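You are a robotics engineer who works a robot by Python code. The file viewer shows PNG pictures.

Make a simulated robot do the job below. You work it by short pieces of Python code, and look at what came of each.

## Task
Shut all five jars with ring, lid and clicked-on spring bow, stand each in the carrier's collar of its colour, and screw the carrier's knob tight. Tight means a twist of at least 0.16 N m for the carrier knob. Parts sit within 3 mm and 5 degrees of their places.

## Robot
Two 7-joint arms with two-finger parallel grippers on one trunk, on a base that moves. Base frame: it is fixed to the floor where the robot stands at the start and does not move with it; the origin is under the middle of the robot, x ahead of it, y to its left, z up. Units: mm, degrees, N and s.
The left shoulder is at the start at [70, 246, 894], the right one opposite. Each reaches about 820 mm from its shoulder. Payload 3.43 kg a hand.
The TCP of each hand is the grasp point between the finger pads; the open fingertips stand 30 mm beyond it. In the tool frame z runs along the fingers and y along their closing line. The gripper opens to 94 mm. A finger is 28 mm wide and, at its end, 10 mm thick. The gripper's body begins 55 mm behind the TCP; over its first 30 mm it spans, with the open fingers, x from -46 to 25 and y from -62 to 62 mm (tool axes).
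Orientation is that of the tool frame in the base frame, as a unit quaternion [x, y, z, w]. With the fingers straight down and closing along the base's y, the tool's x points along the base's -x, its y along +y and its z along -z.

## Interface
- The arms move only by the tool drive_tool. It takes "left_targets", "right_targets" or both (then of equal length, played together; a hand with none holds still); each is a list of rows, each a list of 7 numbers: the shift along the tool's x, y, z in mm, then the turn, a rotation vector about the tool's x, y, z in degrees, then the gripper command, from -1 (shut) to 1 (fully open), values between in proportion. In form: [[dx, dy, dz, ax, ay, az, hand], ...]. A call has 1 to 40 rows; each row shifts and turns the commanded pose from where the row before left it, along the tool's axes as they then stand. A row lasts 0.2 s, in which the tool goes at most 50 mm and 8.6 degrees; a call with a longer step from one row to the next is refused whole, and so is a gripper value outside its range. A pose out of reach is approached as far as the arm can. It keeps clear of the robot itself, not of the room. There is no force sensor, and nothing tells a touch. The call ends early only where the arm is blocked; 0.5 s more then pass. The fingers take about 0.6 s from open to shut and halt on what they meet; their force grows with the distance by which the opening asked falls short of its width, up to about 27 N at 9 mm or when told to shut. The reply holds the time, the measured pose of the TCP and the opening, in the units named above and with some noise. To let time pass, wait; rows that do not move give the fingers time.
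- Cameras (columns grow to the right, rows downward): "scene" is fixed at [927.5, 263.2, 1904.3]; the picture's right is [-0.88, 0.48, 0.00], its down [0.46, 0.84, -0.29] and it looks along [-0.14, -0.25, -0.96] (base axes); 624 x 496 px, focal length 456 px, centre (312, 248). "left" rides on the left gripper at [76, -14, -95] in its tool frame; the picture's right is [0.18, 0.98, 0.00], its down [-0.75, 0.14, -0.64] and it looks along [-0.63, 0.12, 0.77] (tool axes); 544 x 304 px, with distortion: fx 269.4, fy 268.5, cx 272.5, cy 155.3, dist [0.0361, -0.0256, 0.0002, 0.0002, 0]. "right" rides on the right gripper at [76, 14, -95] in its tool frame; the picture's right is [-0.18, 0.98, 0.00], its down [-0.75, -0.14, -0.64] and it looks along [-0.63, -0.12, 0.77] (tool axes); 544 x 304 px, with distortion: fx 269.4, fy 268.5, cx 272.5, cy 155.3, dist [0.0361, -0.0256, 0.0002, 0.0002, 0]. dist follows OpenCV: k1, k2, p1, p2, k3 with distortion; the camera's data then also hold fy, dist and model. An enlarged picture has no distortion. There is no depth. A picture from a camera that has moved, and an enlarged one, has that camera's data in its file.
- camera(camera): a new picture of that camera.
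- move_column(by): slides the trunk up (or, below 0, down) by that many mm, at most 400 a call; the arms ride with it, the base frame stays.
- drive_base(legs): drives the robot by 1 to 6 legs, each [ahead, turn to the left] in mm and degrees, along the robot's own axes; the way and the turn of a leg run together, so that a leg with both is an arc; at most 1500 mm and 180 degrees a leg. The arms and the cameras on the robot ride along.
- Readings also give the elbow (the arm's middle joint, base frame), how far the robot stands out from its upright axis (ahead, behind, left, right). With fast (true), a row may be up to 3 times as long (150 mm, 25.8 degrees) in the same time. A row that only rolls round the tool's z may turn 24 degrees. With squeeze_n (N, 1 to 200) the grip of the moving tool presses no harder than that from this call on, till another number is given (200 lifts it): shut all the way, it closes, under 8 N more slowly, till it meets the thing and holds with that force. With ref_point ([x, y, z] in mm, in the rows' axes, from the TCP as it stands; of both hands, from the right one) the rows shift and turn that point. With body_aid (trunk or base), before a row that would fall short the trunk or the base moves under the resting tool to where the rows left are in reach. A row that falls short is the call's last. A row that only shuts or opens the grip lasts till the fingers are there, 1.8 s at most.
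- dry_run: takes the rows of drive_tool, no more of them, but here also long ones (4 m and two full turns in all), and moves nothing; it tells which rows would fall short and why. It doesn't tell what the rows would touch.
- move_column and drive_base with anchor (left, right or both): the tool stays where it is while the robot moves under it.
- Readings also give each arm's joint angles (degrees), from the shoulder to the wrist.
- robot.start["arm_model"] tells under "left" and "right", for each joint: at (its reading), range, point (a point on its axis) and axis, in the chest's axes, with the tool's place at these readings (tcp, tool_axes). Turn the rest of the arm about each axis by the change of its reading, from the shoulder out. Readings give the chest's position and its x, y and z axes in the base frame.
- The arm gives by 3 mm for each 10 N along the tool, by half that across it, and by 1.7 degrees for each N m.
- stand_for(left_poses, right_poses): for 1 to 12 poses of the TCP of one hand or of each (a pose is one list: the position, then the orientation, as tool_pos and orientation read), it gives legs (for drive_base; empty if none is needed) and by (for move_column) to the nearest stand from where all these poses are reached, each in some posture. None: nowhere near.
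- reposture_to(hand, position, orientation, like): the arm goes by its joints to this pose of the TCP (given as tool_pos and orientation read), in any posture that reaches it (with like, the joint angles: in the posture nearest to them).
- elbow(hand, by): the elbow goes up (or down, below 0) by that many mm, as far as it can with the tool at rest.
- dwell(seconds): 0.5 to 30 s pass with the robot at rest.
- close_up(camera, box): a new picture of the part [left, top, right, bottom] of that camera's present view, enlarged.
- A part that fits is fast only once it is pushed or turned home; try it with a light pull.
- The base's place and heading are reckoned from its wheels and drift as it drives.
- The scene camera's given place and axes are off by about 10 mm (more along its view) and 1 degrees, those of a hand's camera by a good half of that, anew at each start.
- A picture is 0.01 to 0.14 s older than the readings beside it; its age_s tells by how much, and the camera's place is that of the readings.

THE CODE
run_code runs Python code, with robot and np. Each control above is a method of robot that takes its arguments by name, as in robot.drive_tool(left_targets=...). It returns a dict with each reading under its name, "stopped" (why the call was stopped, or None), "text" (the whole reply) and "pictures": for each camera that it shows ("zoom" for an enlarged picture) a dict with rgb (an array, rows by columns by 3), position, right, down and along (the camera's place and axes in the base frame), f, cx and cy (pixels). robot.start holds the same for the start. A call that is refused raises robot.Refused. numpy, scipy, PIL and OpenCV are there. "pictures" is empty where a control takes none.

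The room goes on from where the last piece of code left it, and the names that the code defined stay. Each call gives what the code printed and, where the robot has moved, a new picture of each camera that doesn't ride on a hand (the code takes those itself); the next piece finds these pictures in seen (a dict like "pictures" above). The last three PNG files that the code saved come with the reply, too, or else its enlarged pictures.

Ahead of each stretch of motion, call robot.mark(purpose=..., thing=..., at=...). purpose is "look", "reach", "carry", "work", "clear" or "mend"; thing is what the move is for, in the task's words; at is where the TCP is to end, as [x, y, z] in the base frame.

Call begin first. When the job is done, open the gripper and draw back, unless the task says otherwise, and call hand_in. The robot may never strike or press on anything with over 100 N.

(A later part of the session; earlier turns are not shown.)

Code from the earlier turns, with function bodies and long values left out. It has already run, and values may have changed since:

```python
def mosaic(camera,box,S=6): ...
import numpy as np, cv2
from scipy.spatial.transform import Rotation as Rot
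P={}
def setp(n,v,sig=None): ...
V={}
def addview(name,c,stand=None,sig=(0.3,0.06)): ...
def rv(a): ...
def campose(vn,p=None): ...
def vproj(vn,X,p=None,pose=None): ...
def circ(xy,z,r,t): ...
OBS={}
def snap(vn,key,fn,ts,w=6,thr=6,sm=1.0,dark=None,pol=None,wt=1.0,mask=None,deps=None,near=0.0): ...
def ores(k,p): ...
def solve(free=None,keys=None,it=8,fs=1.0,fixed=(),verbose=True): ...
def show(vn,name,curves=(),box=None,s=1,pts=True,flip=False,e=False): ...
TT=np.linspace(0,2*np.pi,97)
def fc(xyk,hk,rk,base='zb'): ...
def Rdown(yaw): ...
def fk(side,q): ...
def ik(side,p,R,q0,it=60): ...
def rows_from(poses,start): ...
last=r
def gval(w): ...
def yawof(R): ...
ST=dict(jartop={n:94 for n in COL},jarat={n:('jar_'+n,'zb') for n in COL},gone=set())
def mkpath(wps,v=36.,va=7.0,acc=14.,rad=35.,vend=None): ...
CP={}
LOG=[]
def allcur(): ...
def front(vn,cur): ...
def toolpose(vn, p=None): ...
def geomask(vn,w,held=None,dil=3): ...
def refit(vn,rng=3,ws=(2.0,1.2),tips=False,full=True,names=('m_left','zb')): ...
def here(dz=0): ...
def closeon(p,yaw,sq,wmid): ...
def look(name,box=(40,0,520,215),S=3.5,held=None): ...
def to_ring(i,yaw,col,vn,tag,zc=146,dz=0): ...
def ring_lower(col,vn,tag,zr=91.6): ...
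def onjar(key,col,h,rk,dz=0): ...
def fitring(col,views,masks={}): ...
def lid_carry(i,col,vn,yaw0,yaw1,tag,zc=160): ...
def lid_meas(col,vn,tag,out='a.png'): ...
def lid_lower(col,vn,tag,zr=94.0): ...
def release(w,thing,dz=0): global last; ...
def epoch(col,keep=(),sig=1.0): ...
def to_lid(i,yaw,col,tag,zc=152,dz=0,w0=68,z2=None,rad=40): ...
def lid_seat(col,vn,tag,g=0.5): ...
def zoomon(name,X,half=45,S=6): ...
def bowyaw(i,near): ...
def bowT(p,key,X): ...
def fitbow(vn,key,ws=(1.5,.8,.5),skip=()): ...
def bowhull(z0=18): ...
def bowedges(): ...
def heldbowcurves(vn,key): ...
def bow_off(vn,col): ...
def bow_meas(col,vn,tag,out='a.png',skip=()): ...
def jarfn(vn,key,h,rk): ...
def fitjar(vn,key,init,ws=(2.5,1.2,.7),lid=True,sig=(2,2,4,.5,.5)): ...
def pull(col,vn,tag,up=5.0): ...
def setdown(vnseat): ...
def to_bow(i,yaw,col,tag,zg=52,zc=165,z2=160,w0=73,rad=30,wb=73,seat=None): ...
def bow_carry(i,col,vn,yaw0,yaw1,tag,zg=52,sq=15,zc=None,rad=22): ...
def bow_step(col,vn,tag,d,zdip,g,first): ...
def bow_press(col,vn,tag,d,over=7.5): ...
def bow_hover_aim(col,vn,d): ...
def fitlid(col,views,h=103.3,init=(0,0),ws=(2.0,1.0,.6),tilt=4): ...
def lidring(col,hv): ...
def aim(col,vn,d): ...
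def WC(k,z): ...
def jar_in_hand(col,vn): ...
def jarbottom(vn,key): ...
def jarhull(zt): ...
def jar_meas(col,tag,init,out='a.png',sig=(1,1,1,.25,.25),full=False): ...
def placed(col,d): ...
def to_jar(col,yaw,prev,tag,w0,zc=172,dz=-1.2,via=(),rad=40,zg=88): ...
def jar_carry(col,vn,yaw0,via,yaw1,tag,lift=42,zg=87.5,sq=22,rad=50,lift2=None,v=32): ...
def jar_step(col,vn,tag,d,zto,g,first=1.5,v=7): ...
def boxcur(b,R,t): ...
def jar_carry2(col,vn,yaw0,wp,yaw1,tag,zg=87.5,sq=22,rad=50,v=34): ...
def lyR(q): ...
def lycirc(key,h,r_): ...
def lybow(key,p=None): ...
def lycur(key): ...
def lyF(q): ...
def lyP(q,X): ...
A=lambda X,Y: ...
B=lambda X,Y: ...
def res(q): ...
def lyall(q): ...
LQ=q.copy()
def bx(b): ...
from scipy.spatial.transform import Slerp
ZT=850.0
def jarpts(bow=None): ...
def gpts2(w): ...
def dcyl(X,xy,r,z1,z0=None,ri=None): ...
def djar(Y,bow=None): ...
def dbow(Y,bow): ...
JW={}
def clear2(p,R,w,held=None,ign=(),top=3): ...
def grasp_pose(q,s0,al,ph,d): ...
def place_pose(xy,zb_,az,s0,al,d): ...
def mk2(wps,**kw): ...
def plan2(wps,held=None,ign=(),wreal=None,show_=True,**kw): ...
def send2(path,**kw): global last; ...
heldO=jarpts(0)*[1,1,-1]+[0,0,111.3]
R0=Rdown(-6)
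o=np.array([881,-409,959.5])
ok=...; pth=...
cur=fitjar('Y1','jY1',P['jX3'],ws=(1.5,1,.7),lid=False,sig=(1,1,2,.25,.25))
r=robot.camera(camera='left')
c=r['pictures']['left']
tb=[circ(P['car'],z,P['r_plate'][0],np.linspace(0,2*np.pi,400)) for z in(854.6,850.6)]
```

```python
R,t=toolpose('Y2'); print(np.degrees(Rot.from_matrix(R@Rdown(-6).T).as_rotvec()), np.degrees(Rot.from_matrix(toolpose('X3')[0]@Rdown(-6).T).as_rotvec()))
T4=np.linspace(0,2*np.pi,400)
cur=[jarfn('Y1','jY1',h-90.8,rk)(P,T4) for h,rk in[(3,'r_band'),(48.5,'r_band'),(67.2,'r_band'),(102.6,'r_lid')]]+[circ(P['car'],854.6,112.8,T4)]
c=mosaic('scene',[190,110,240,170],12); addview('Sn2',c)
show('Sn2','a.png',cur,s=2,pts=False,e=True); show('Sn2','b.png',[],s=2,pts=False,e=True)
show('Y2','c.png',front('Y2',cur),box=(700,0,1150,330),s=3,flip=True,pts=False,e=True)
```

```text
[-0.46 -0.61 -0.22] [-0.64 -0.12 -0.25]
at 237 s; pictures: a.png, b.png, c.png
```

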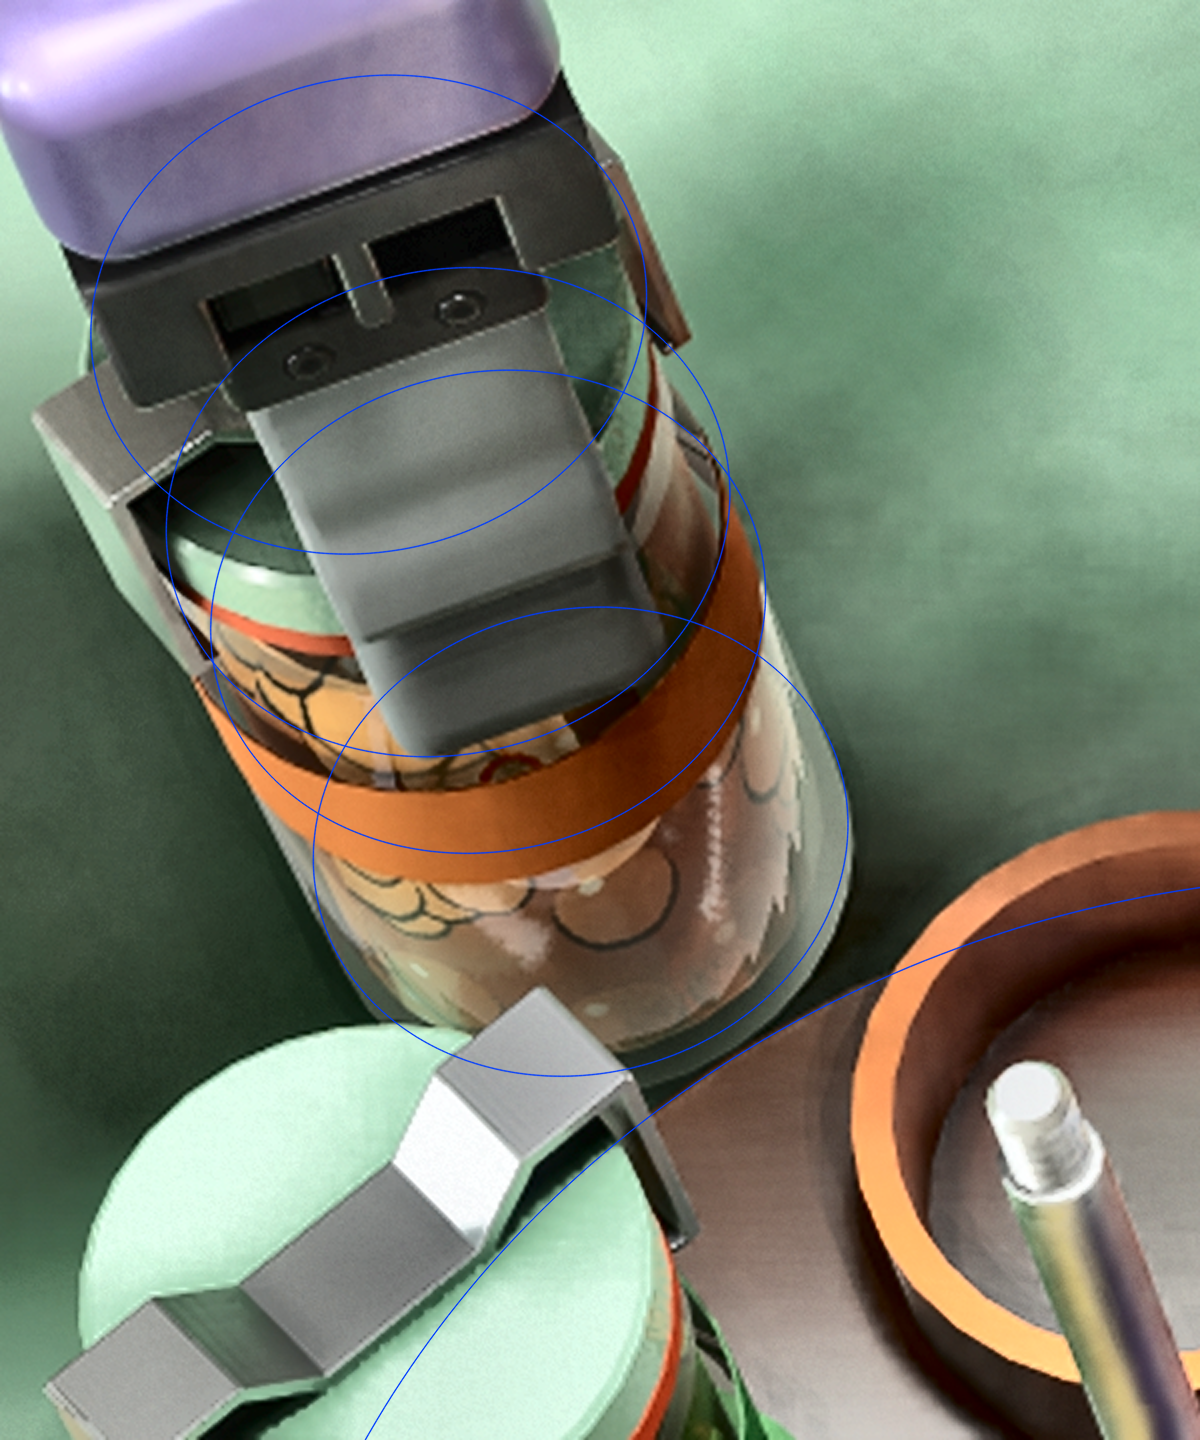

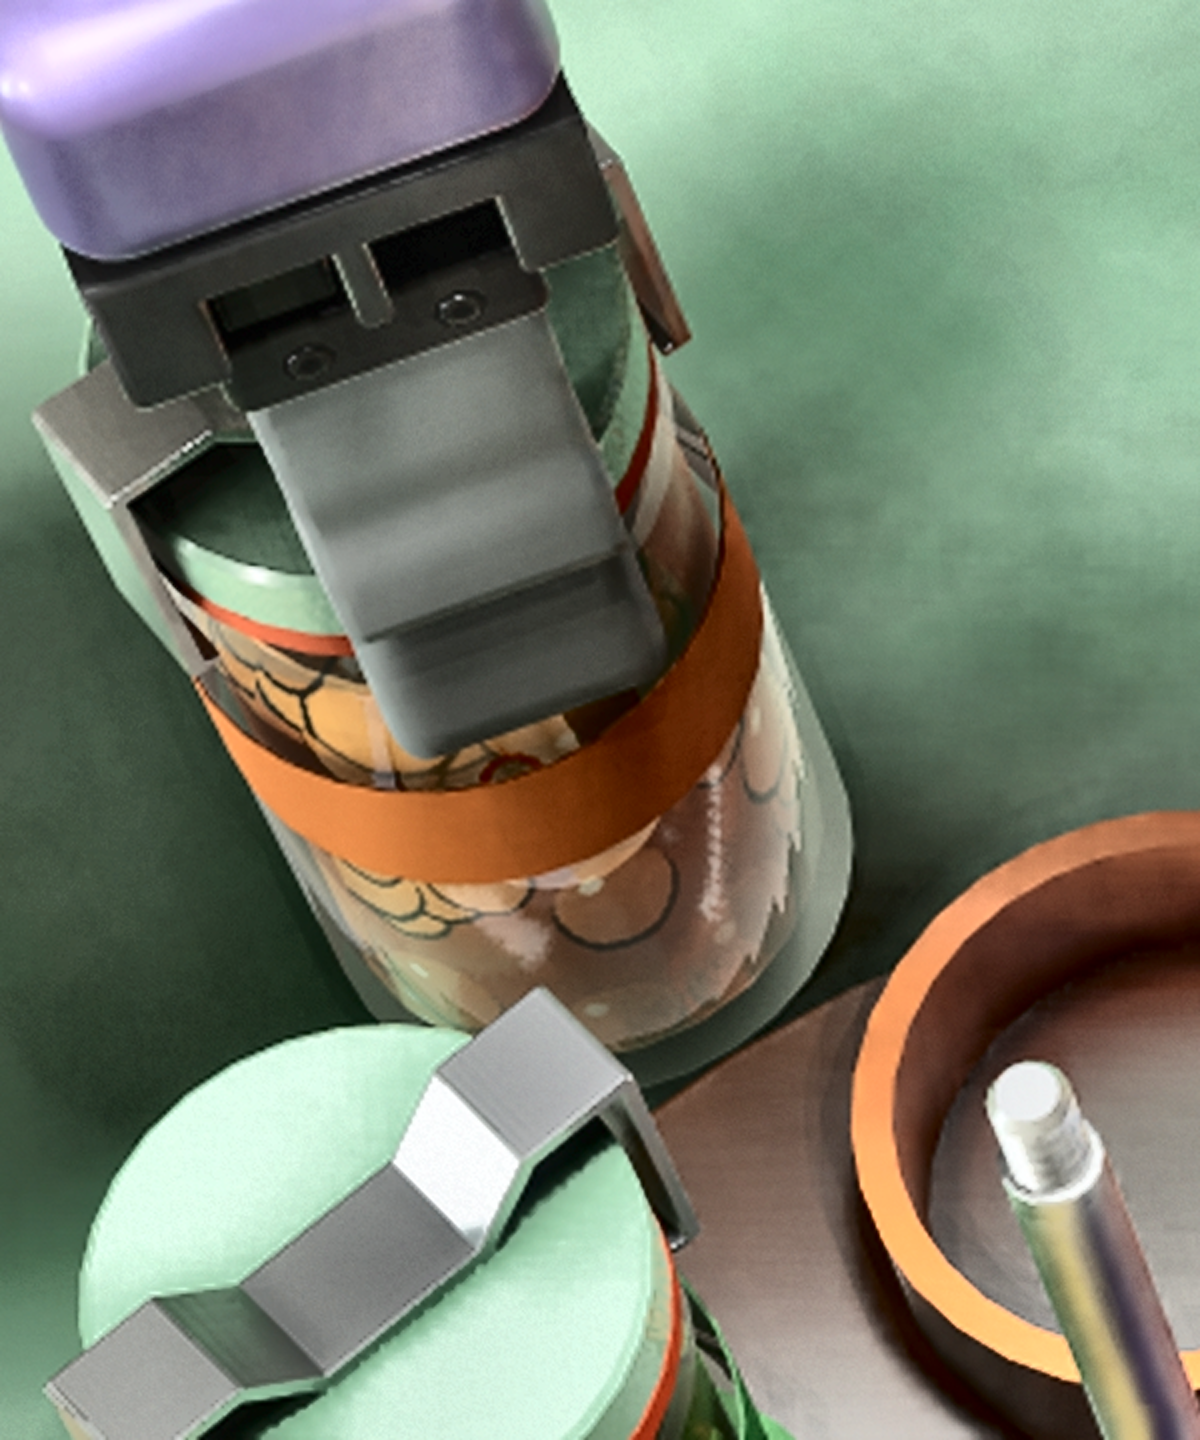

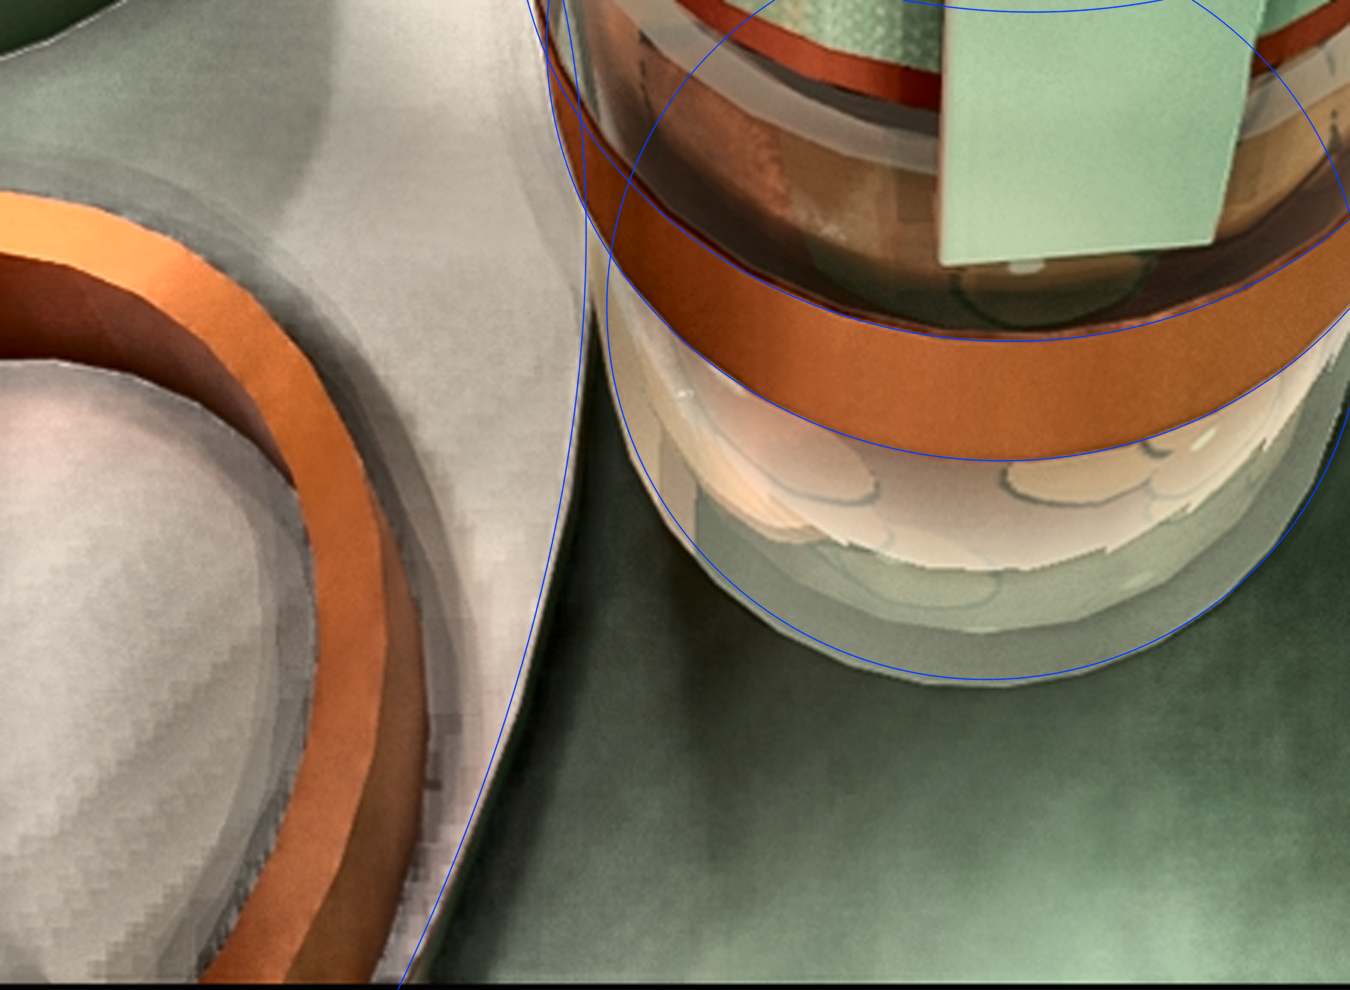

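```python
def wj(key,h,r):
    def f(p,t):
        q=p[key]; t=np.asarray(t); X=np.c_[r*np.cos(t),r*np.sin(t),np.full(len(t),h-60.)]
        return q[:3]+[0,0,60]+X@rv(np.r_[q[3:5],0]).T
    return f
def fitupright(key,init,views,ws=(3,1.5,.8),E=None,sig=(4,4,6,1.5,1.5),out='a.png',half=62):
    setp(key,init,sig); ks=set()
    E=E or [(48.5,29.1,'near'),(67.2,29.1,'near'),(102.6,27.9,'far'),(94.2,27.9,'near')]
    for w in ws:
        for vn in views:
            cp=campose(vn)[1]; q=P[key]; a0=np.arctan2(cp[1]-q[1],cp[0]-q[0]); sc=V[vn]['f']/np.linalg.norm(cp-q[:3]-[0,0,70])
            for j,(h,r_,side) in enumerate(E):
                ts=a0+(0 if side=='near' else np.pi)+np.radians(np.linspace(-half,half,25))
                if snap(vn,('up',key,j),wj(key,h,r_),ts,w=max(2,w*sc),near=.7,thr=4,wt=1.0 if vn[0]!='S' else .7): ks.add((vn,('up',key,j)))
        ks={k for k in ks if k in OBS}; SD=solve(free=[key],keys=list(ks),fs=1,it=8,verbose=False)
    print(key,P[key],'sd',SD[key],{(k[0],k[1][2]):(len(ores(k,P)),round(float(np.median(abs(ores(k,P)))),2)) for k in sorted(ks)})
    for k in ks: OBS.pop(k)
    return [wj(key,h,r_)(P,T4) for h,r_,_ in E]
V['Y2']['occ']=geomask('Y2',55)
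cur=fitupright('oW',[883.5,-406,850,0,0],['Y2','Sn2'],ws=(1.5,1,.7))
cur+=[wj('oW',3,28.6)(P,T4)]
g=[circ(P['jc_green'],854.6+102.6,27.9,T4),circ(P['col_orange'],874.4,34.4,T4),circ(P['col_orange'],874.4,30,T4)]
R,t=toolpose('Y2'); g+=[t+np.array([[-14,38,30],[14,38,30],[14,27.5,30],[14,27.5,0]])@R.T,t+bx((-25,25,-50,50,-85,-55))@R.T]
show('Sn2','a.png',cur+g,s=1.4,pts=False,e=True)
show('Y2','b.png',front('Y2',cur),box=(550,0,1150,720),s=1.5,flip=True,pts=False,e=True)
```

```text
oW [ 882.29 -406.43  849.44    0.91    0.82] sd [0.05 0.05 0.08 0.11 0.08] {('Sn2', 0): (25, 0.34), ('Sn2', 1): (25, 1.03), ('Sn2', 2): (4, 1.76), ('Sn2', 3): (18, 1.33), ('Y2', 0): (25, 0.25), ('Y2', 1): (25, 0.69), ('Y2', 2): (17, 0.63), ('Y2', 3): (15, 0.25)}
at 237 s; pictures: a.png, b.png
```

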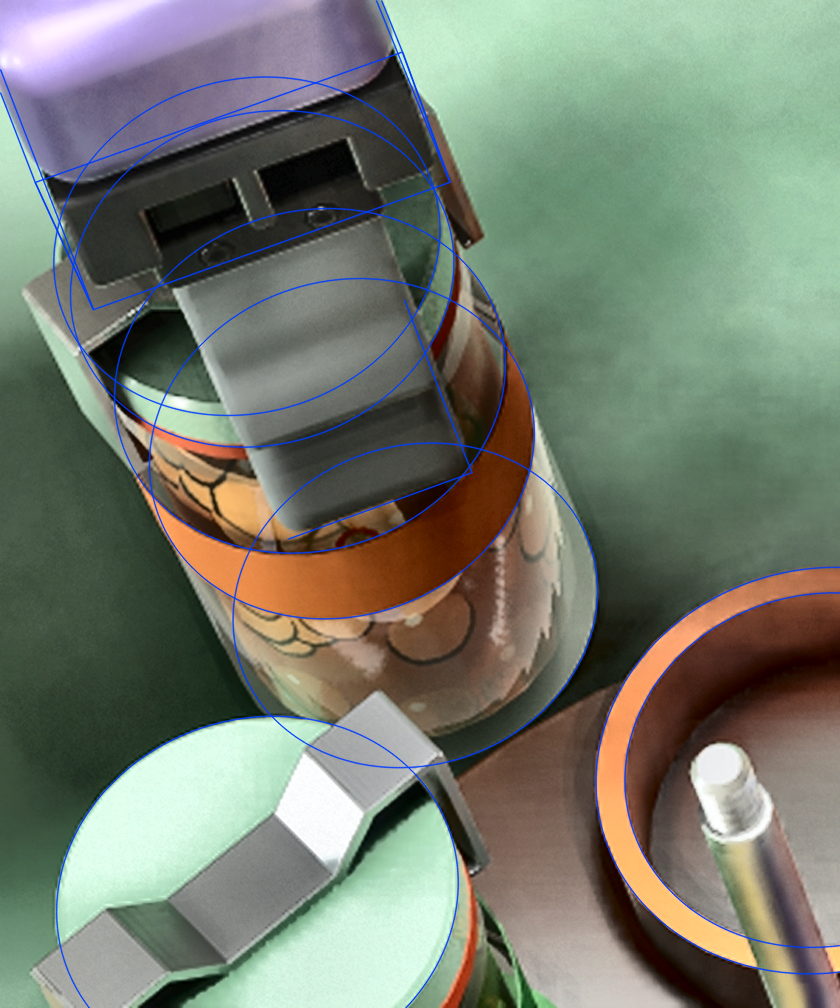

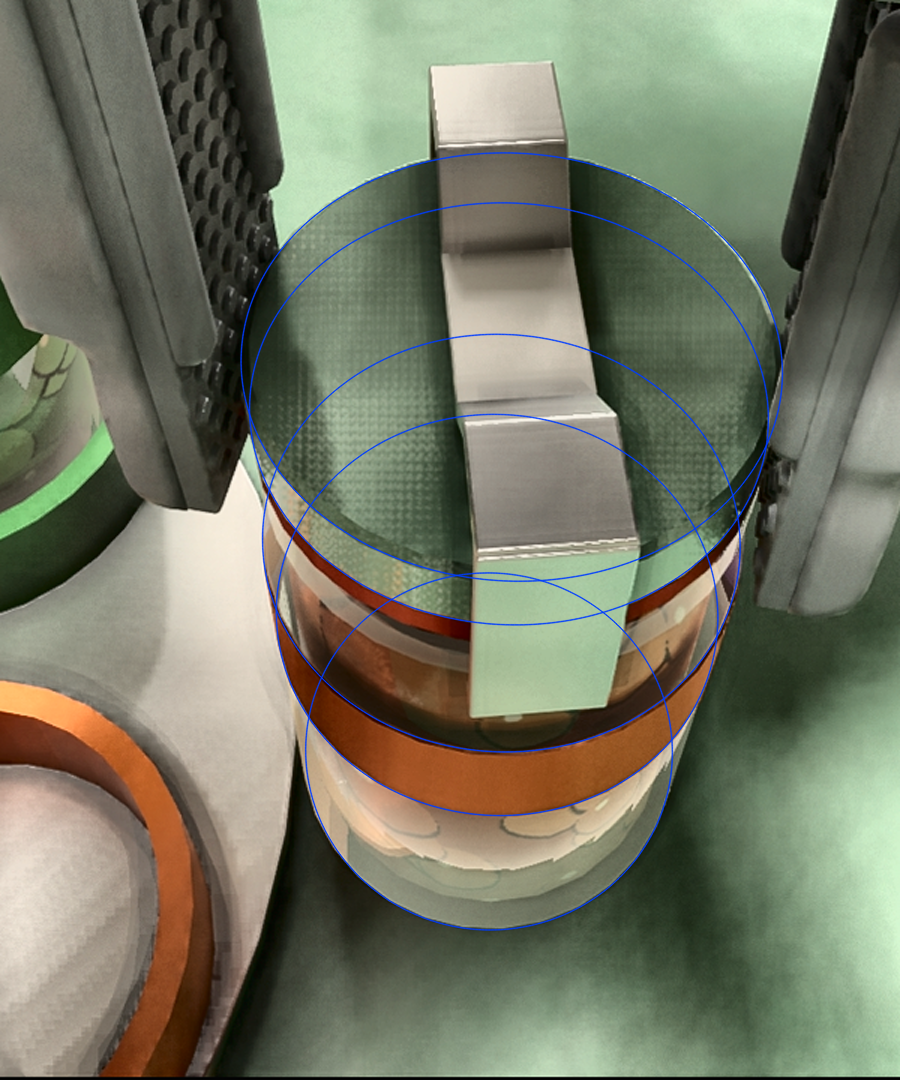

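```python
def lj(key,h,r):
    def f(p,t):
        q=p[key]; t=np.asarray(t); return lyP(np.r_[q[:5],0],np.c_[r*np.cos(t),r*np.sin(t),np.full(len(t),h)])
    return f
def fitlying(key,init,views,ws=(2,1.2,.7),sig=(3,3,3,2,2)):
    setp(key,init[:5],sig); ks=set()
    for w in ws:
        for vn in views:
            q=P[key]; cp=campose(vn)[1]; e=(cp-lyP(np.r_[q,0],[0,0,60]))@lyF(np.r_[q,0]); a0=np.arctan2(e[1],e[0]); sc=V[vn]['f']/np.linalg.norm(e)
            E=[(48.5,29.1,0),(67.2,29.1,0),(102.6,27.9,0),(94.2,27.9,0)]+([(1.5,27.6,np.pi)] if e[2]<-60 else [(102.6,27.9,np.pi)])
            for j,(h,r_,da) in enumerate(E):
                ts=a0+da+np.radians(np.linspace(-58,58,25))
                if snap(vn,('ly',key,j),lj(key,h,r_),ts,w=max(2,w*sc),near=.7,thr=4,wt=1.0 if vn[0]!='S' else .7): ks.add((vn,('ly',key,j)))
        ks={k for k in ks if k in OBS}; SD=solve(free=[key],keys=list(ks),fs=1,it=8,verbose=False)
    print(key,P[key],'sd',SD[key],{(k[0],k[1][2]):(len(ores(k,P)),round(float(np.median(abs(ores(k,P)))),2)) for k in sorted(ks)})
    for k in ks: OBS.pop(k)
    return P[key].copy()
q=fitlying('lyA',LQ+[1.5,0,-.5,0,0,0],['Sn'],sig=(2,1,.6,2,.5)); LQ=np.r_[q,22.]
JW['red']=(LQ[:3],lyF(np.r_[LQ[:5],0]),LQ[5]); JW['orange']=(np.array([882.3,-406.6,850.]),np.eye(3),-3.)
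show('Sn','a.png',lyall(LQ),box=(400,140,660,460),s=3,pts=False)
def gsearch(Q,S0,AL,PH,D,w=66):
    out=[]; b,F,bw=JW['red']; G=gpts2(w); Gc=gpts2(57)['finger']; X0=np.vstack([G['finger'],G['cam']])
    for s0 in S0:
     for al in AL:
      for d in D:
        pp,Rp=place_pose(P['col_red'],854.6,-50,s0,al,d); cpl=dcyl(pp+G['finger']@Rp.T,P['col_red'],34.4,874.5,ri=29.9).min()
        for ph in PH:
            p,R=grasp_pose(Q,s0,al,ph,d); c=[]
            for X in (p+X0@R.T,p+Gc@R.T):
                c+=[min(dcyl(X,P['col_'+n],34.4,874.5,ri=29.9).min() for n in('orange','red')),min(X[:,2].min()-ZT,dcyl(X,P['car'],113.5,854.6).min())]
            fb=dbow((p+Gc@R.T-b)@F,bw).min()
            out.append((round(min(min(c),fb,cpl),1),s0,al,ph,d,np.round([min(c[0],c[2]),min(c[1],c[3]),fb,cpl],1).tolist()))
    return sorted(out,reverse=True)
o=gsearch(LQ,(44,47,50,53,56),(15,22,30,36),(8,13,18,23),(15,18,21))
for d in(15,18,21):
    for x in [x for x in o if x[4]==d][:5]: print(x)
```

```text
lyA [ 794.01 -292.98  905.54 -103.5   -16.71] sd [0.32 0.35 0.56 0.3  0.19] {('Sn', 0): (25, 0.15), ('Sn', 1): (25, 0.97), ('Sn', 2): (25, 0.13), ('Sn', 3): (25, 0.38), ('Sn', 4): (24, 0.43)}
(np.float64(7.0), 47, 36, 23, 15, [10.5, 7.1, 8.1, 7.0])
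(np.float64(7.0), 47, 36, 18, 15, [7.9, 9.9, 7.0, 7.0])
(np.float64(7.0), 47, 30, 18, 15, [7.0, 9.6, 9.7, 7.5])
(np.float64(7.0), 47, 15, 23, 15, [9.5, 7.0, 15.5, 9.7])
(np.float64(6.8), 47, 30, 23, 15, [9.7, 6.8, 10.3, 7.5])
(np.float64(6.0), 47, 30, 18, 18, [6.5, 7.7, 9.6, 6.0])
(np.float64(5.7), 44, 15, 18, 18, [5.7, 8.3, 17.9, 6.1])
(np.float64(5.5), 44, 15, 23, 18, [8.4, 5.5, 18.3, 6.1])
(np.float64(5.2), 47, 36, 23, 18, [10.2, 5.4, 7.8, 5.2])
(np.float64(5.2), 47, 36, 18, 18, [7.8, 8.2, 7.2, 5.2])
(np.float64(5.0), 44, 15, 18, 21, [5.0, 5.9, 17.9, 5.7])
(np.float64(4.9), 47, 22, 18, 21, [4.9, 5.2, 12.7, 6.4])
(np.float64(4.8), 50, 36, 18, 21, [6.1, 5.6, 4.8, 6.4])
(np.float64(4.8), 50, 30, 18, 21, [4.8, 4.9, 7.0, 7.5])
(np.float64(4.5), 47, 30, 18, 21, [6.5, 5.7, 9.8, 4.5])
at 237 s; pictures: a.png
```

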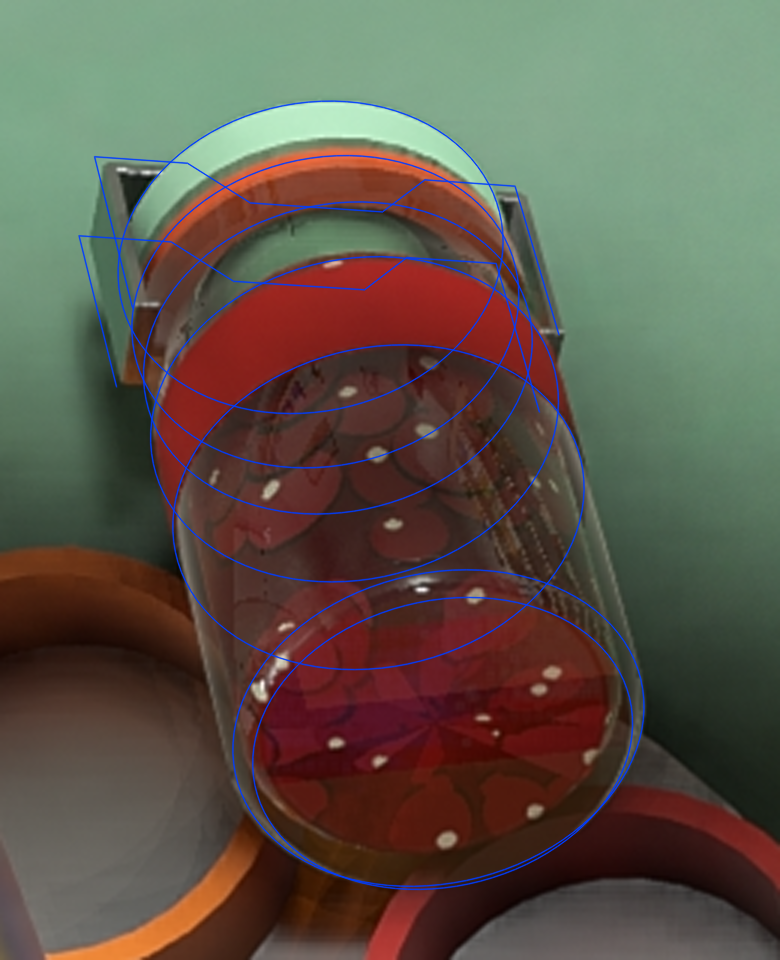

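```python
GP=(48,28,18,20)
gp,gR=grasp_pose(LQ,*GP)
CP['p']=CP['p']+[-2.1,1.8,1.2]
save_cp=dict(CP)
# rows for letting go
rel=[(here(5),CP['R'],0),(here(6),CP['R'],70)]
CP.update(p=here(6),w=70)
pre=gp-55*gR[:,2]
mid=np.array([815,-405,1005.]); sl=Slerp([0,1],Rot.from_matrix(np.array([CP['R'],gR])))
pth,c,ok=plan2([(here(42),sl(.04).as_matrix(),70),(mid,sl(.62).as_matrix(),70),(pre,gR,67)],v=26,va=7.5,acc=10,rad=18)
for p,R,w in pth: print(p,clear2(p,R,w,top=2))
CP.update(save_cp)
```

```text
17 rows; max step 19.9 mm 7.5 deg; [('finger.jar_orange', (5.4, 11)), ('finger.jar_red', (10.9, 14)), ('finger.jar_green', (28.0, 0)), ('finger.table', (42.6, 16))] every row is in reach
[ 878.9  -407.2   972.67] [(6.2, 'finger.jar_orange'), (28.1, 'finger.jar_green')]
[ 878.9 -407.2  988.6] [(9.0, 'finger.jar_orange'), (29.1, 'finger.jar_green')]
[ 876.53 -407.12 1006.06] [(24.2, 'finger.jar_orange'), (31.3, 'finger.jar_green')]
[ 868.68 -406.85 1008.11] [(25.6, 'finger.jar_orange'), (36.8, 'finger.jar_green')]
[ 859.99 -406.55 1007.6 ] [(24.9, 'finger.jar_orange'), (43.8, 'finger.jar_green')]
[ 851.29 -406.25 1007.1 ] [(24.5, 'finger.jar_orange'), (52.5, 'finger.jar_green')]
[ 842.6  -405.95 1006.6 ] [(23.7, 'finger.jar_orange'), (62.3, 'finger.jar_green')]
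[ 833.91 -405.65 1006.09] [(22.3, 'finger.jar_orange'), (61.5, 'finger.jar_red')]
[ 825.22 -405.35 1005.59] [(21.0, 'finger.jar_orange'), (58.0, 'finger.jar_red')]
[ 816.17 -404.52 1003.73] [(18.3, 'finger.jar_orange'), (54.1, 'finger.jar_red')]
[ 804.82 -400.25  993.06] [(9.8, 'finger.jar_orange'), (41.8, 'finger.jar_red')]
[ 792.48 -394.48  978.58] [(6.5, 'finger.jar_orange'), (27.9, 'finger.jar_red')]
[ 780.18 -388.74  964.14] [(16.9, 'finger.jar_red'), (19.4, 'finger.jar_orange')]
[ 769.76 -383.87  951.92] [(11.6, 'finger.jar_red'), (31.4, 'finger.jar_orange')]
[ 762.18 -380.33  943.02] [(11.1, 'finger.jar_red'), (39.4, 'finger.jar_orange')]
[ 757.45 -378.11  937.46] [(12.6, 'finger.jar_red'), (45.1, 'finger.jar_orange')]
[ 755.55 -377.23  935.24] [(13.5, 'finger.jar_red'), (42.6, 'finger.table')]
at 237 s; pictures: scene
```

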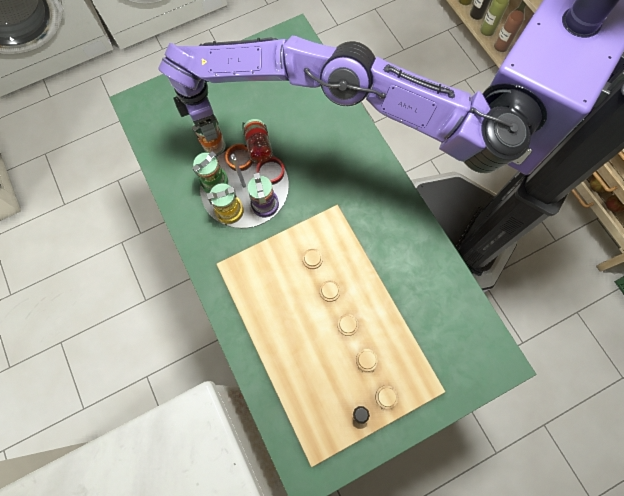

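```python
CP.update(p=here(6),w=70)
mid=np.array([783,-398,996.])
pth,c,ok=plan2([(here(44),sl(.03).as_matrix(),70),(mid,sl(.68).as_matrix(),70),(pre,gR,67)],v=26,va=7.5,acc=10,rad=18)
print([clear2(p,R,w,top=1)[0] for p,R,w in pth])
CP.update(save_cp); assert ok and c>5
robot.mark(purpose='mend',thing='orange jar',at=[float(v) for v in here(6)])
send2(rel)
robot.mark(purpose='mend',thing='red jar',at=[float(v) for v in gp])
send2(pth)
ST['jarat']['orange']=('away','zb')
look('Y3',box=(40,0,520,260),S=3.3)
show('Y3','a.png',front('Y3',lyall(LQ)+allcur()),flip=True,s=1,pts=False)
c=mosaic('scene',[180,80,310,230],6); addview('So2',c); show('So2','b.png',lyall(LQ),s=1.2,pts=False)
```

```text
18 rows; max step 18.8 mm 7.2 deg; [('finger.jar_orange', (6.2, 0)), ('finger.jar_red', (13.4, 16)), ('finger.jar_green', (27.9, 0)), ('finger.table', (42.6, 17))] every row is in reach
[(6.2, 'finger.jar_orange'), (7.7, 'finger.jar_orange'), (23.8, 'finger.jar_orange'), (26.8, 'finger.jar_orange'), (25.1, 'finger.jar_orange'), (23.9, 'finger.jar_orange'), (20.7, 'finger.jar_orange'), (17.9, 'finger.jar_orange'), (15.6, 'finger.jar_orange'), (16.8, 'finger.jar_orange'), (19.6, 'finger.jar_orange'), (21.8, 'finger.jar_orange'), (22.9, 'finger.jar_orange'), (21.4, 'finger.jar_red'), (16.0, 'finger.jar_red'), (13.8, 'finger.jar_red'), (13.4, 'finger.jar_red'), (13.5, 'finger.jar_red')]
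t 238.5 pos [880.3, -409.0, 965.0] err [ 1.4 -1.8 -1.7] [-0.13 -0.22 -0.19] w 70.3 q [105.   8. -32.  33.  56. -90.  58.] elbow [626.2, -193.0, 1209.6] chz 1160.7
t 243.8 pos [757.6, -378.5, 932.9] err [ 2.05 -1.27 -2.34] [ 0.04 -0.05 -0.08] w 67.3 q [104. -23. -35.  55.  27. -96. 172.] elbow [490.8, -253.9, 1202.3] chz 1159.5
at 244 s; pictures: scene, a.png, b.png
```

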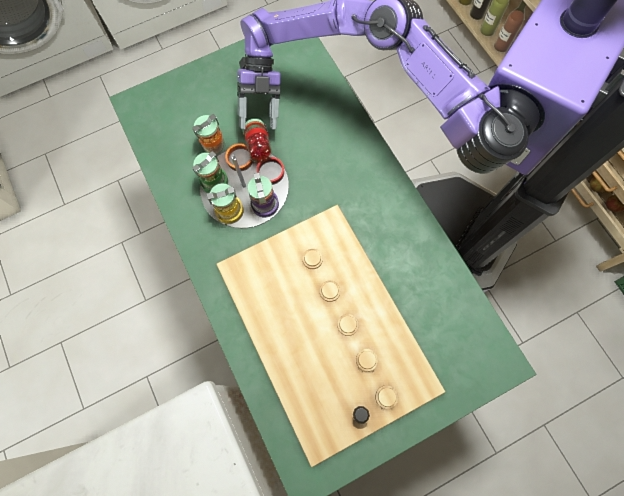

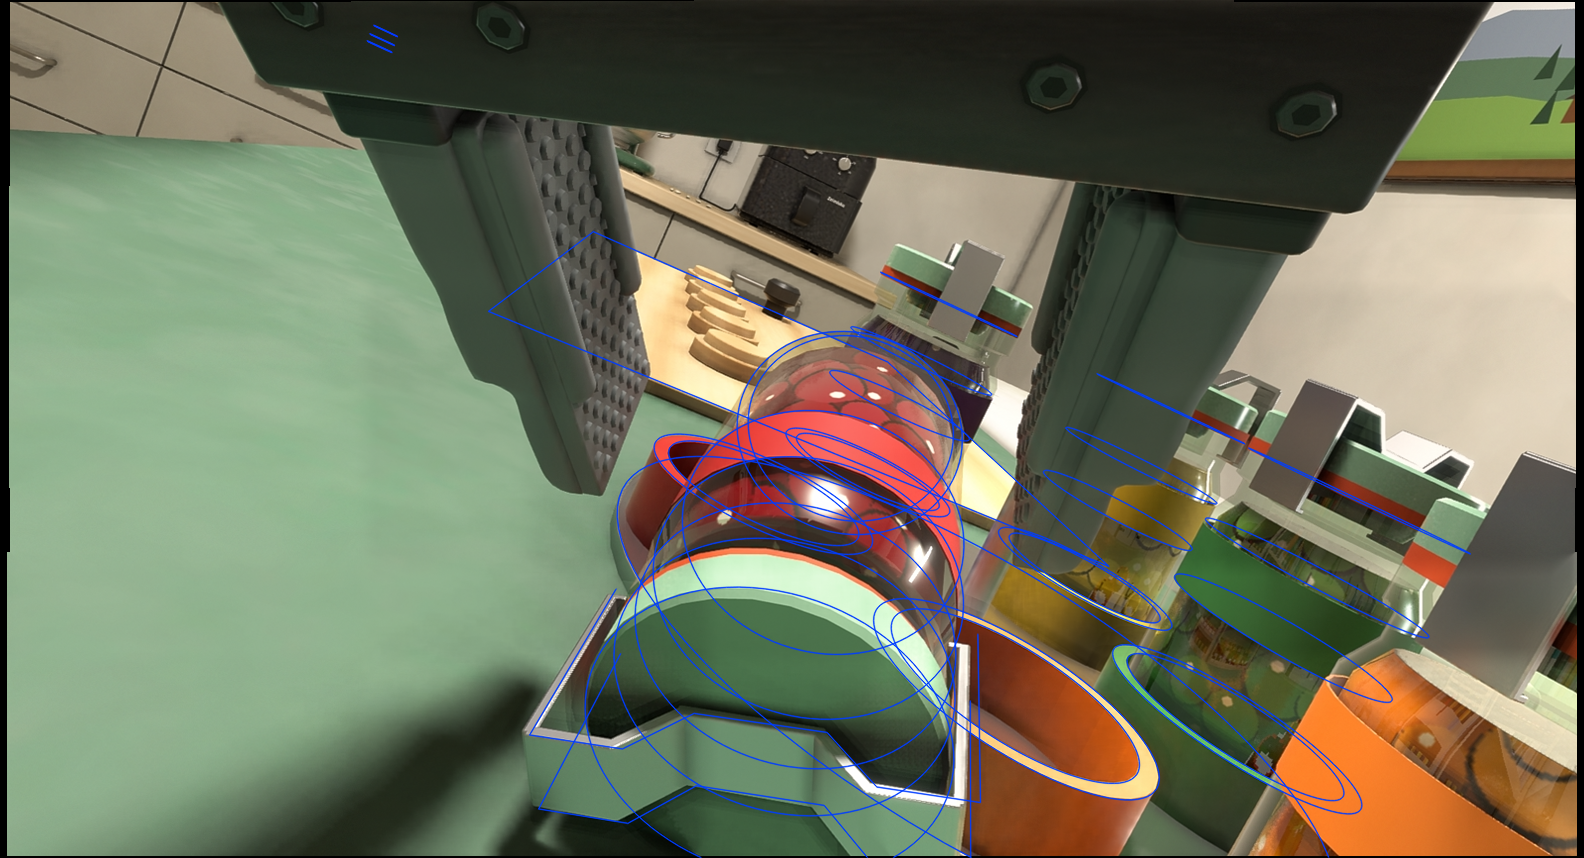

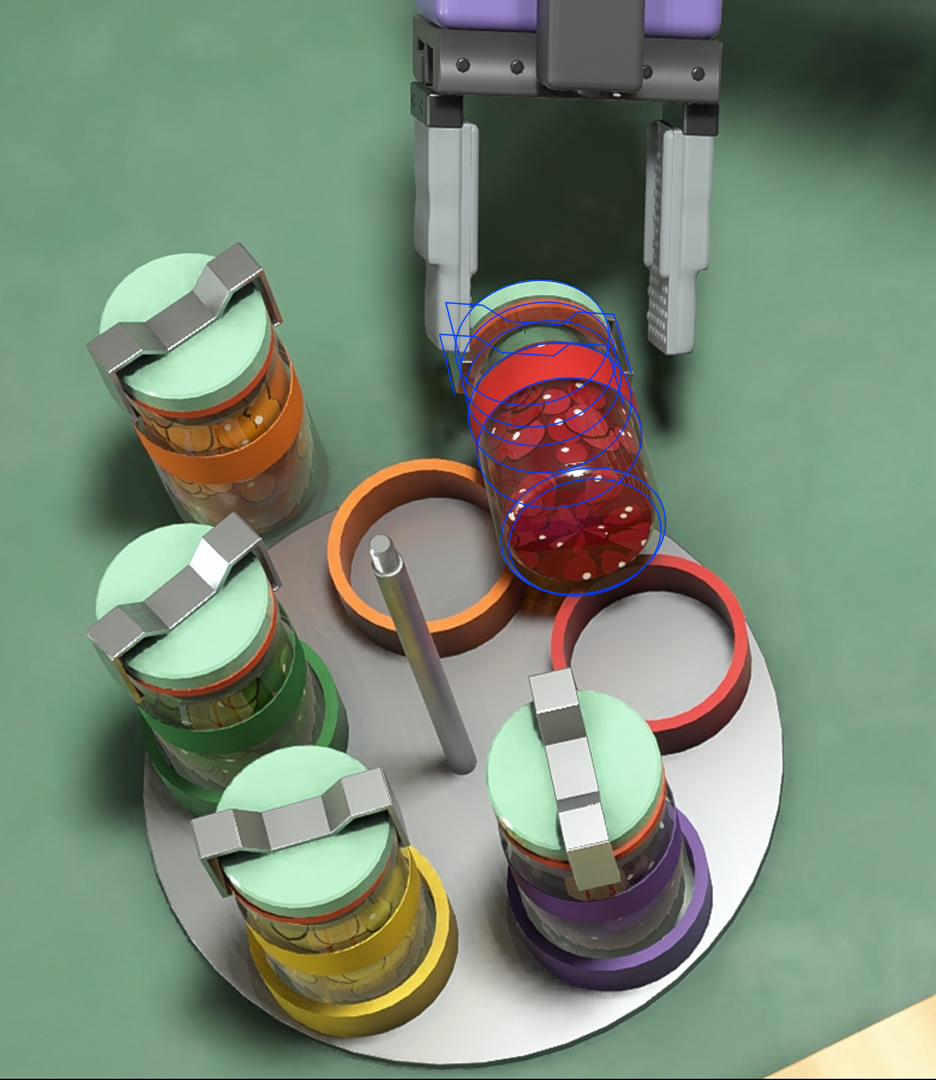

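```python
CP['p']=CP['p']-[-2.1,1.8,1.2]
# hide what the lying and parked jars cover before refitting the view
def maskhull(vn,X,dil=7):
    uv=vproj(vn,X); m=np.zeros(V[vn]['rgb'].shape[:2],np.uint8); cv2.fillConvexPoly(m,cv2.convexHull(uv.astype(np.int32)),1); return cv2.dilate(m,np.ones((dil,dil),np.uint8))>0
occ0=V['Y3']['occ'].copy()
jw=lambda n: JW[n][0]+jarpts(JW[n][2] or 0)@JW[n][1].T
V['Y3']['occ']=(occ0>0)|maskhull('Y3',jw('red'))|maskhull('Y3',jw('orange'))
refit('Y3',full=False,names=())
V['Y3']['occ']=occ0
print('tool',toolpose('Y3')[1],'cmd',CP['p'],np.degrees(Rot.from_matrix(toolpose('Y3')[0]@CP['R'].T).as_rotvec()))
q=fitlying('lyB',LQ,['Y3','So2'],ws=(1.2,.8,.5)); LQ=np.r_[q,22.]
JW['red']=(LQ[:3],lyF(np.r_[LQ[:5],0]),LQ[5])
show('Y3','a.png',front('Y3',lyall(LQ)+[fc('col_'+n,'h_col',r_,'zc')(P,TT) for n in('red','orange','green') for r_ in('r_col','ri_col')]),box=(350,0,1150,620),flip=True,s=1.8,pts=False)
gp2,gR2=grasp_pose(LQ,*GP); print(gp2-gp,np.degrees(Rot.from_matrix(gR2@gR.T).as_rotvec()),clear2(gp2,gR2,67,top=4))
for az in(-80,-70,-60,-50,-40,-30):
    pp,Rp=place_pose(P['col_red'],854.6,az,*[GP[i] for i in(0,1,3)])
    sl=Slerp([0,1],Rot.from_matrix(np.array([gR2,Rp])))
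    seq=[(gp2,gR2,0),(gp2+[-10,0,50],gR2,-1)]+[(gp2+[-10,0,50]+f*(pp+[-10,0,55]-gp2-[-10,0,50]),sl(f).as_matrix(),-1) for f in np.linspace(0,1,20)[1:]]+[(pp,Rp,-1)]
    print(az,'turn %.0f'%np.degrees(Rot.from_matrix(gR2.T@Rp).magnitude()),robot.dry_run(left_targets=rows_from(seq,(CP['p'],CP['R'])))['text'])
    ch=np.array(last['chest position']); Rch=np.array(last['chest axes']).T; qj=np.array(last['left_joint angles']); o=[]
    for p,R,_ in seq:
        qj,e=ik('left',Rch.T@(p-ch),Rch.T@R,qj,it=200); o.append(np.r_[qj,e,ch+Rch@fk('left',qj)[2][3]])
    print(np.round(np.array(o)[[0,1,6,11,16,-2,-1]]).astype(int))
    print('   ',clear2(pp,Rp,67,ign=('jar_red',),top=4))
```

```text
Y3 coarse [-0.5 -0.5  0. ] n 103 med 0.26 p90 2.87 v [-0.35 -0.43  0.18  0.04  0.01 -0.  ] []
tool [ 755.42 -377.94  932.14] cmd [ 757.65 -379.03  934.04] [-0.14 -0.18 -0.2 ]
lyB [ 793.12 -293.02  905.26 -103.48  -16.76] sd [0.15 0.09 0.11 0.09 0.08] {('So2', 0): (25, 0.63), ('So2', 1): (25, 0.8), ('So2', 2): (24, 0.77), ('So2', 3): (24, 1.11), ('So2', 4): (21, 0.71), ('Y3', 0): (25, 0.23), ('Y3', 1): (25, 0.99), ('Y3', 2): (25, 0.31), ('Y3', 3): (25, 0.66)}
[-0.88 -0.03 -0.32] [ 0.04 -0.01  0.02] [(4.4, 'finger.jar_red'), (5.5, 'finger.table'), (8.2, 'finger.col_orange'), (9.4, 'finger.plate')]
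-80 turn 107 every row is in reach
[[ 103  -22  -36   62   24  -85  168    0  494 -254 1197]
 [ 112  -22  -30   68   19  -88  169    0  487 -246 1240]
 [ 132  -18  -23   94   20  -51  152    0  485 -207 1324]
 [ 148    3  -17  113   19  -18  129    0  554 -116 1388]
 [ 167   44  -21  124    4    4  106    0  668   63 1349]
 [ 169   49  -35  126  -84   34  171   18  680   87 1327]
 [ 161   60  -31  119  -84   34  167    0  709   90 1276]]
    [(-16.2, 'finger.jar_purple'), (-16.0, 'body.jar_purple'), (-12.4, 'wrist.jar_purple'), (6.4, 'finger.col_red')]
-70 turn 108 every row is in reach
[[ 103  -22  -36   62   24  -85  168    0  494 -254 1197]
 [ 112  -22  -30   68   19  -88  169    0  487 -246 1240]
 [ 131  -19  -24   94   20  -51  155    0  479 -210 1321]
 [ 147   -1  -17  114   19  -16  135    0  535 -130 1387]
 [ 164   38  -19  127    1   14  115    0  655   39 1364]
 [ 169   49  -33  131  -58   37  154    0  678   84 1331]
 [ 158   58  -28  124  -60   40  148    0  709   81 1281]]
    [(-8.4, 'body.jar_purple'), (-6.9, 'finger.jar_purple'), (-3.6, 'wrist.jar_purple'), (6.4, 'finger.col_red')]
-60 turn 109 every row is in reach
[[ 103  -22  -36   62   24  -85  168    0  494 -254 1197]
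 [ 112  -22  -30   68   19  -88  169    0  487 -246 1240]
 [ 131  -21  -24   94   19  -51  159    0  474 -212 1318]
 [ 146   -6  -18  115   19  -14  142    0  515 -145 1382]
 [ 159   29  -17  129    0   22  126    0  633   -2 1382]
 [ 169   51  -29  134  -35   44  135    0  683   87 1323]
 [ 158   61  -24  128  -41   47  130    0  713   87 1268]]
    [(0.5, 'body.jar_purple'), (0.6, 'finger.jar_purple'), (6.4, 'finger.col_red'), (7.6, 'wrist.jar_purple')]
-50 turn 111 every row is in reach
[[ 103  -22  -36   62   24  -85  168    0  494 -254 1197]
 [ 112  -22  -30   68   19  -88  169    0  487 -246 1240]
 [ 130  -22  -24   93   18  -51  163    0  470 -215 1315]
 [ 144  -12  -19  115   19  -14  151    0  493 -161 1374]
 [ 155   17  -15  130    2   28  139    0  597  -54 1395]
 [ 158   39  -20  137  -26   57  138    0  667   23 1352]
 [ 145   46  -15  130  -32   63  136    0  701    8 1302]]
    [(6.2, 'finger.jar_purple'), (6.4, 'finger.col_red'), (11.5, 'body.jar_purple'), (18.2, 'finger.col_purple')]
-40 turn 113 every row is in reach
[[ 103  -22  -36   62   24  -85  168    0  494 -254 1197]
 [ 112  -22  -30   68   19  -88  169    0  487 -246 1240]
 [ 130  -22  -24   93   16  -52  168    0  468 -216 1312]
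 [ 142  -17  -20  114   18  -15  161    0  471 -176 1363]
 [ 150    2  -15  130    7   28  154    0  545 -110 1396]
 [ 148   16  -15  137  -14   64  157    0  605  -81 1378]
 [ 135   19  -13  131  -19   72  156    0  637 -112 1330]]
    [(6.4, 'finger.col_red'), (11.5, 'finger.jar_purple'), (15.1, 'finger.col_purple'), (23.3, 'body.jar_purple')]
-30 turn 116 left hand would fall short: row 5, 6, 7, 8, 9, 10, 11, 12, 13, 14, 15, 16, 17, 18, 19, 20, 21, 22 (row 5: the arm would meet the robot's body; short by 5.0 mm and 7.0 degrees; another posture of the arm reaches the last pose; with body_aid the robot looks for a place from which the rows are in reach)
[[ 103  -22  -36   62   24  -85  168    0  494 -254 1197]
 [ 112  -22  -30   68   19  -88  169    0  487 -246 1240]
 [ 128  -22  -25   92   16  -53  171    9  470 -219 1308]
 [ 140  -22  -21  113   17  -17  171    3  453 -190 1350]
 [ 146  -13  -16  129   14   24  169    0  485 -157 1379]
 [ 143   -2  -13  136    4   60  171    0  536 -146 1374]
 [ 131    1  -13  130    0   67  171    0  569 -176 1326]]
    [(6.4, 'finger.col_red'), (12.2, 'finger.col_purple'), (15.7, 'finger.jar_purple'), (26.3, 'finger.plate')]
at 244 s; pictures: scene, a.png
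```

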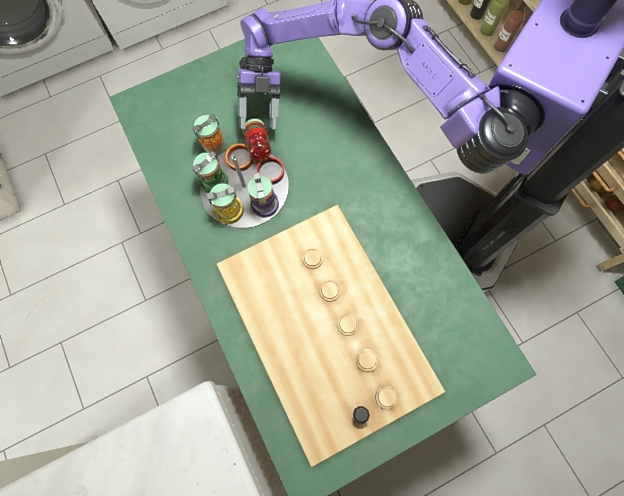

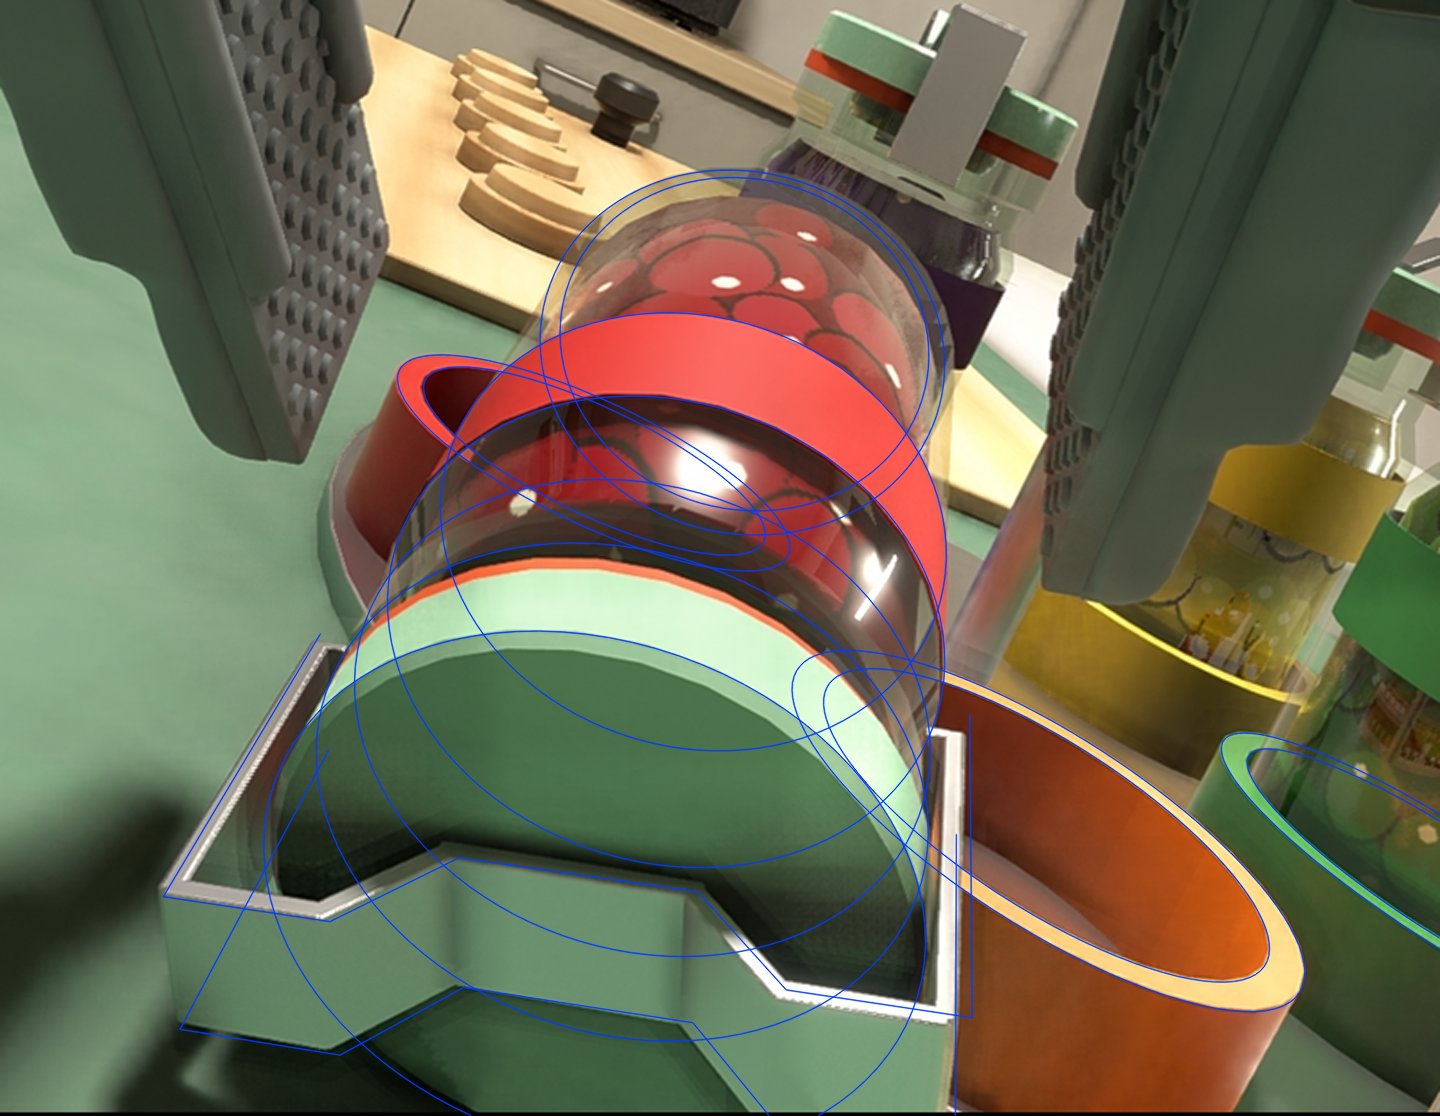

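```python
R_,t_=toolpose('Y3'); CP['p']=t_+0.25*(CP['p']-t_)
gp,gR=gp2,gR2
pth,c,ok=plan2([(gp-6*gR[:,2],gR,67),(gp,gR,67)],v=18,acc=6,rad=3)
assert ok and c>3
robot.mark(purpose='mend',thing='red jar',at=[float(v) for v in gp])
send2(pth)
send2([(gp,gR,0)],squeeze_n=200)
look('Y4',box=(40,0,520,260),S=3.3)
c=mosaic('scene',[190,90,300,200],7); addview('Sp2',c)
show('Y4','a.png',front('Y4',lyall(LQ)),flip=True,s=1,pts=False); show('Sp2','b.png',lyall(LQ),s=1.3,pts=False)
```

```text
7 rows; max step 13.2 mm 0.0 deg; [('finger.jar_red', (4.0, 2)), ('finger.table', (5.5, 6)), ('finger.col_orange', (8.5, 5))] every row is in reach
t 245.6 pos [780.0, -343.9, 897.8] err [ 1.86 -0.1  -0.31] [-0.05 -0.05 -0.29] w 67.3 q [103. -22. -36.  62.  24. -85. 168.] elbow [493.7, -254.0, 1198.1] chz 1159.5
t 246.5 pos [779.8, -344.0, 897.3] err [ 1.66 -0.2  -0.81] [-0.08  0.08 -0.15] w 61.3 q [103. -22. -36.  62.  24. -85. 168.] elbow [493.7, -254.0, 1198.1] chz 1159.5
at 247 s; pictures: scene, a.png, b.png
```

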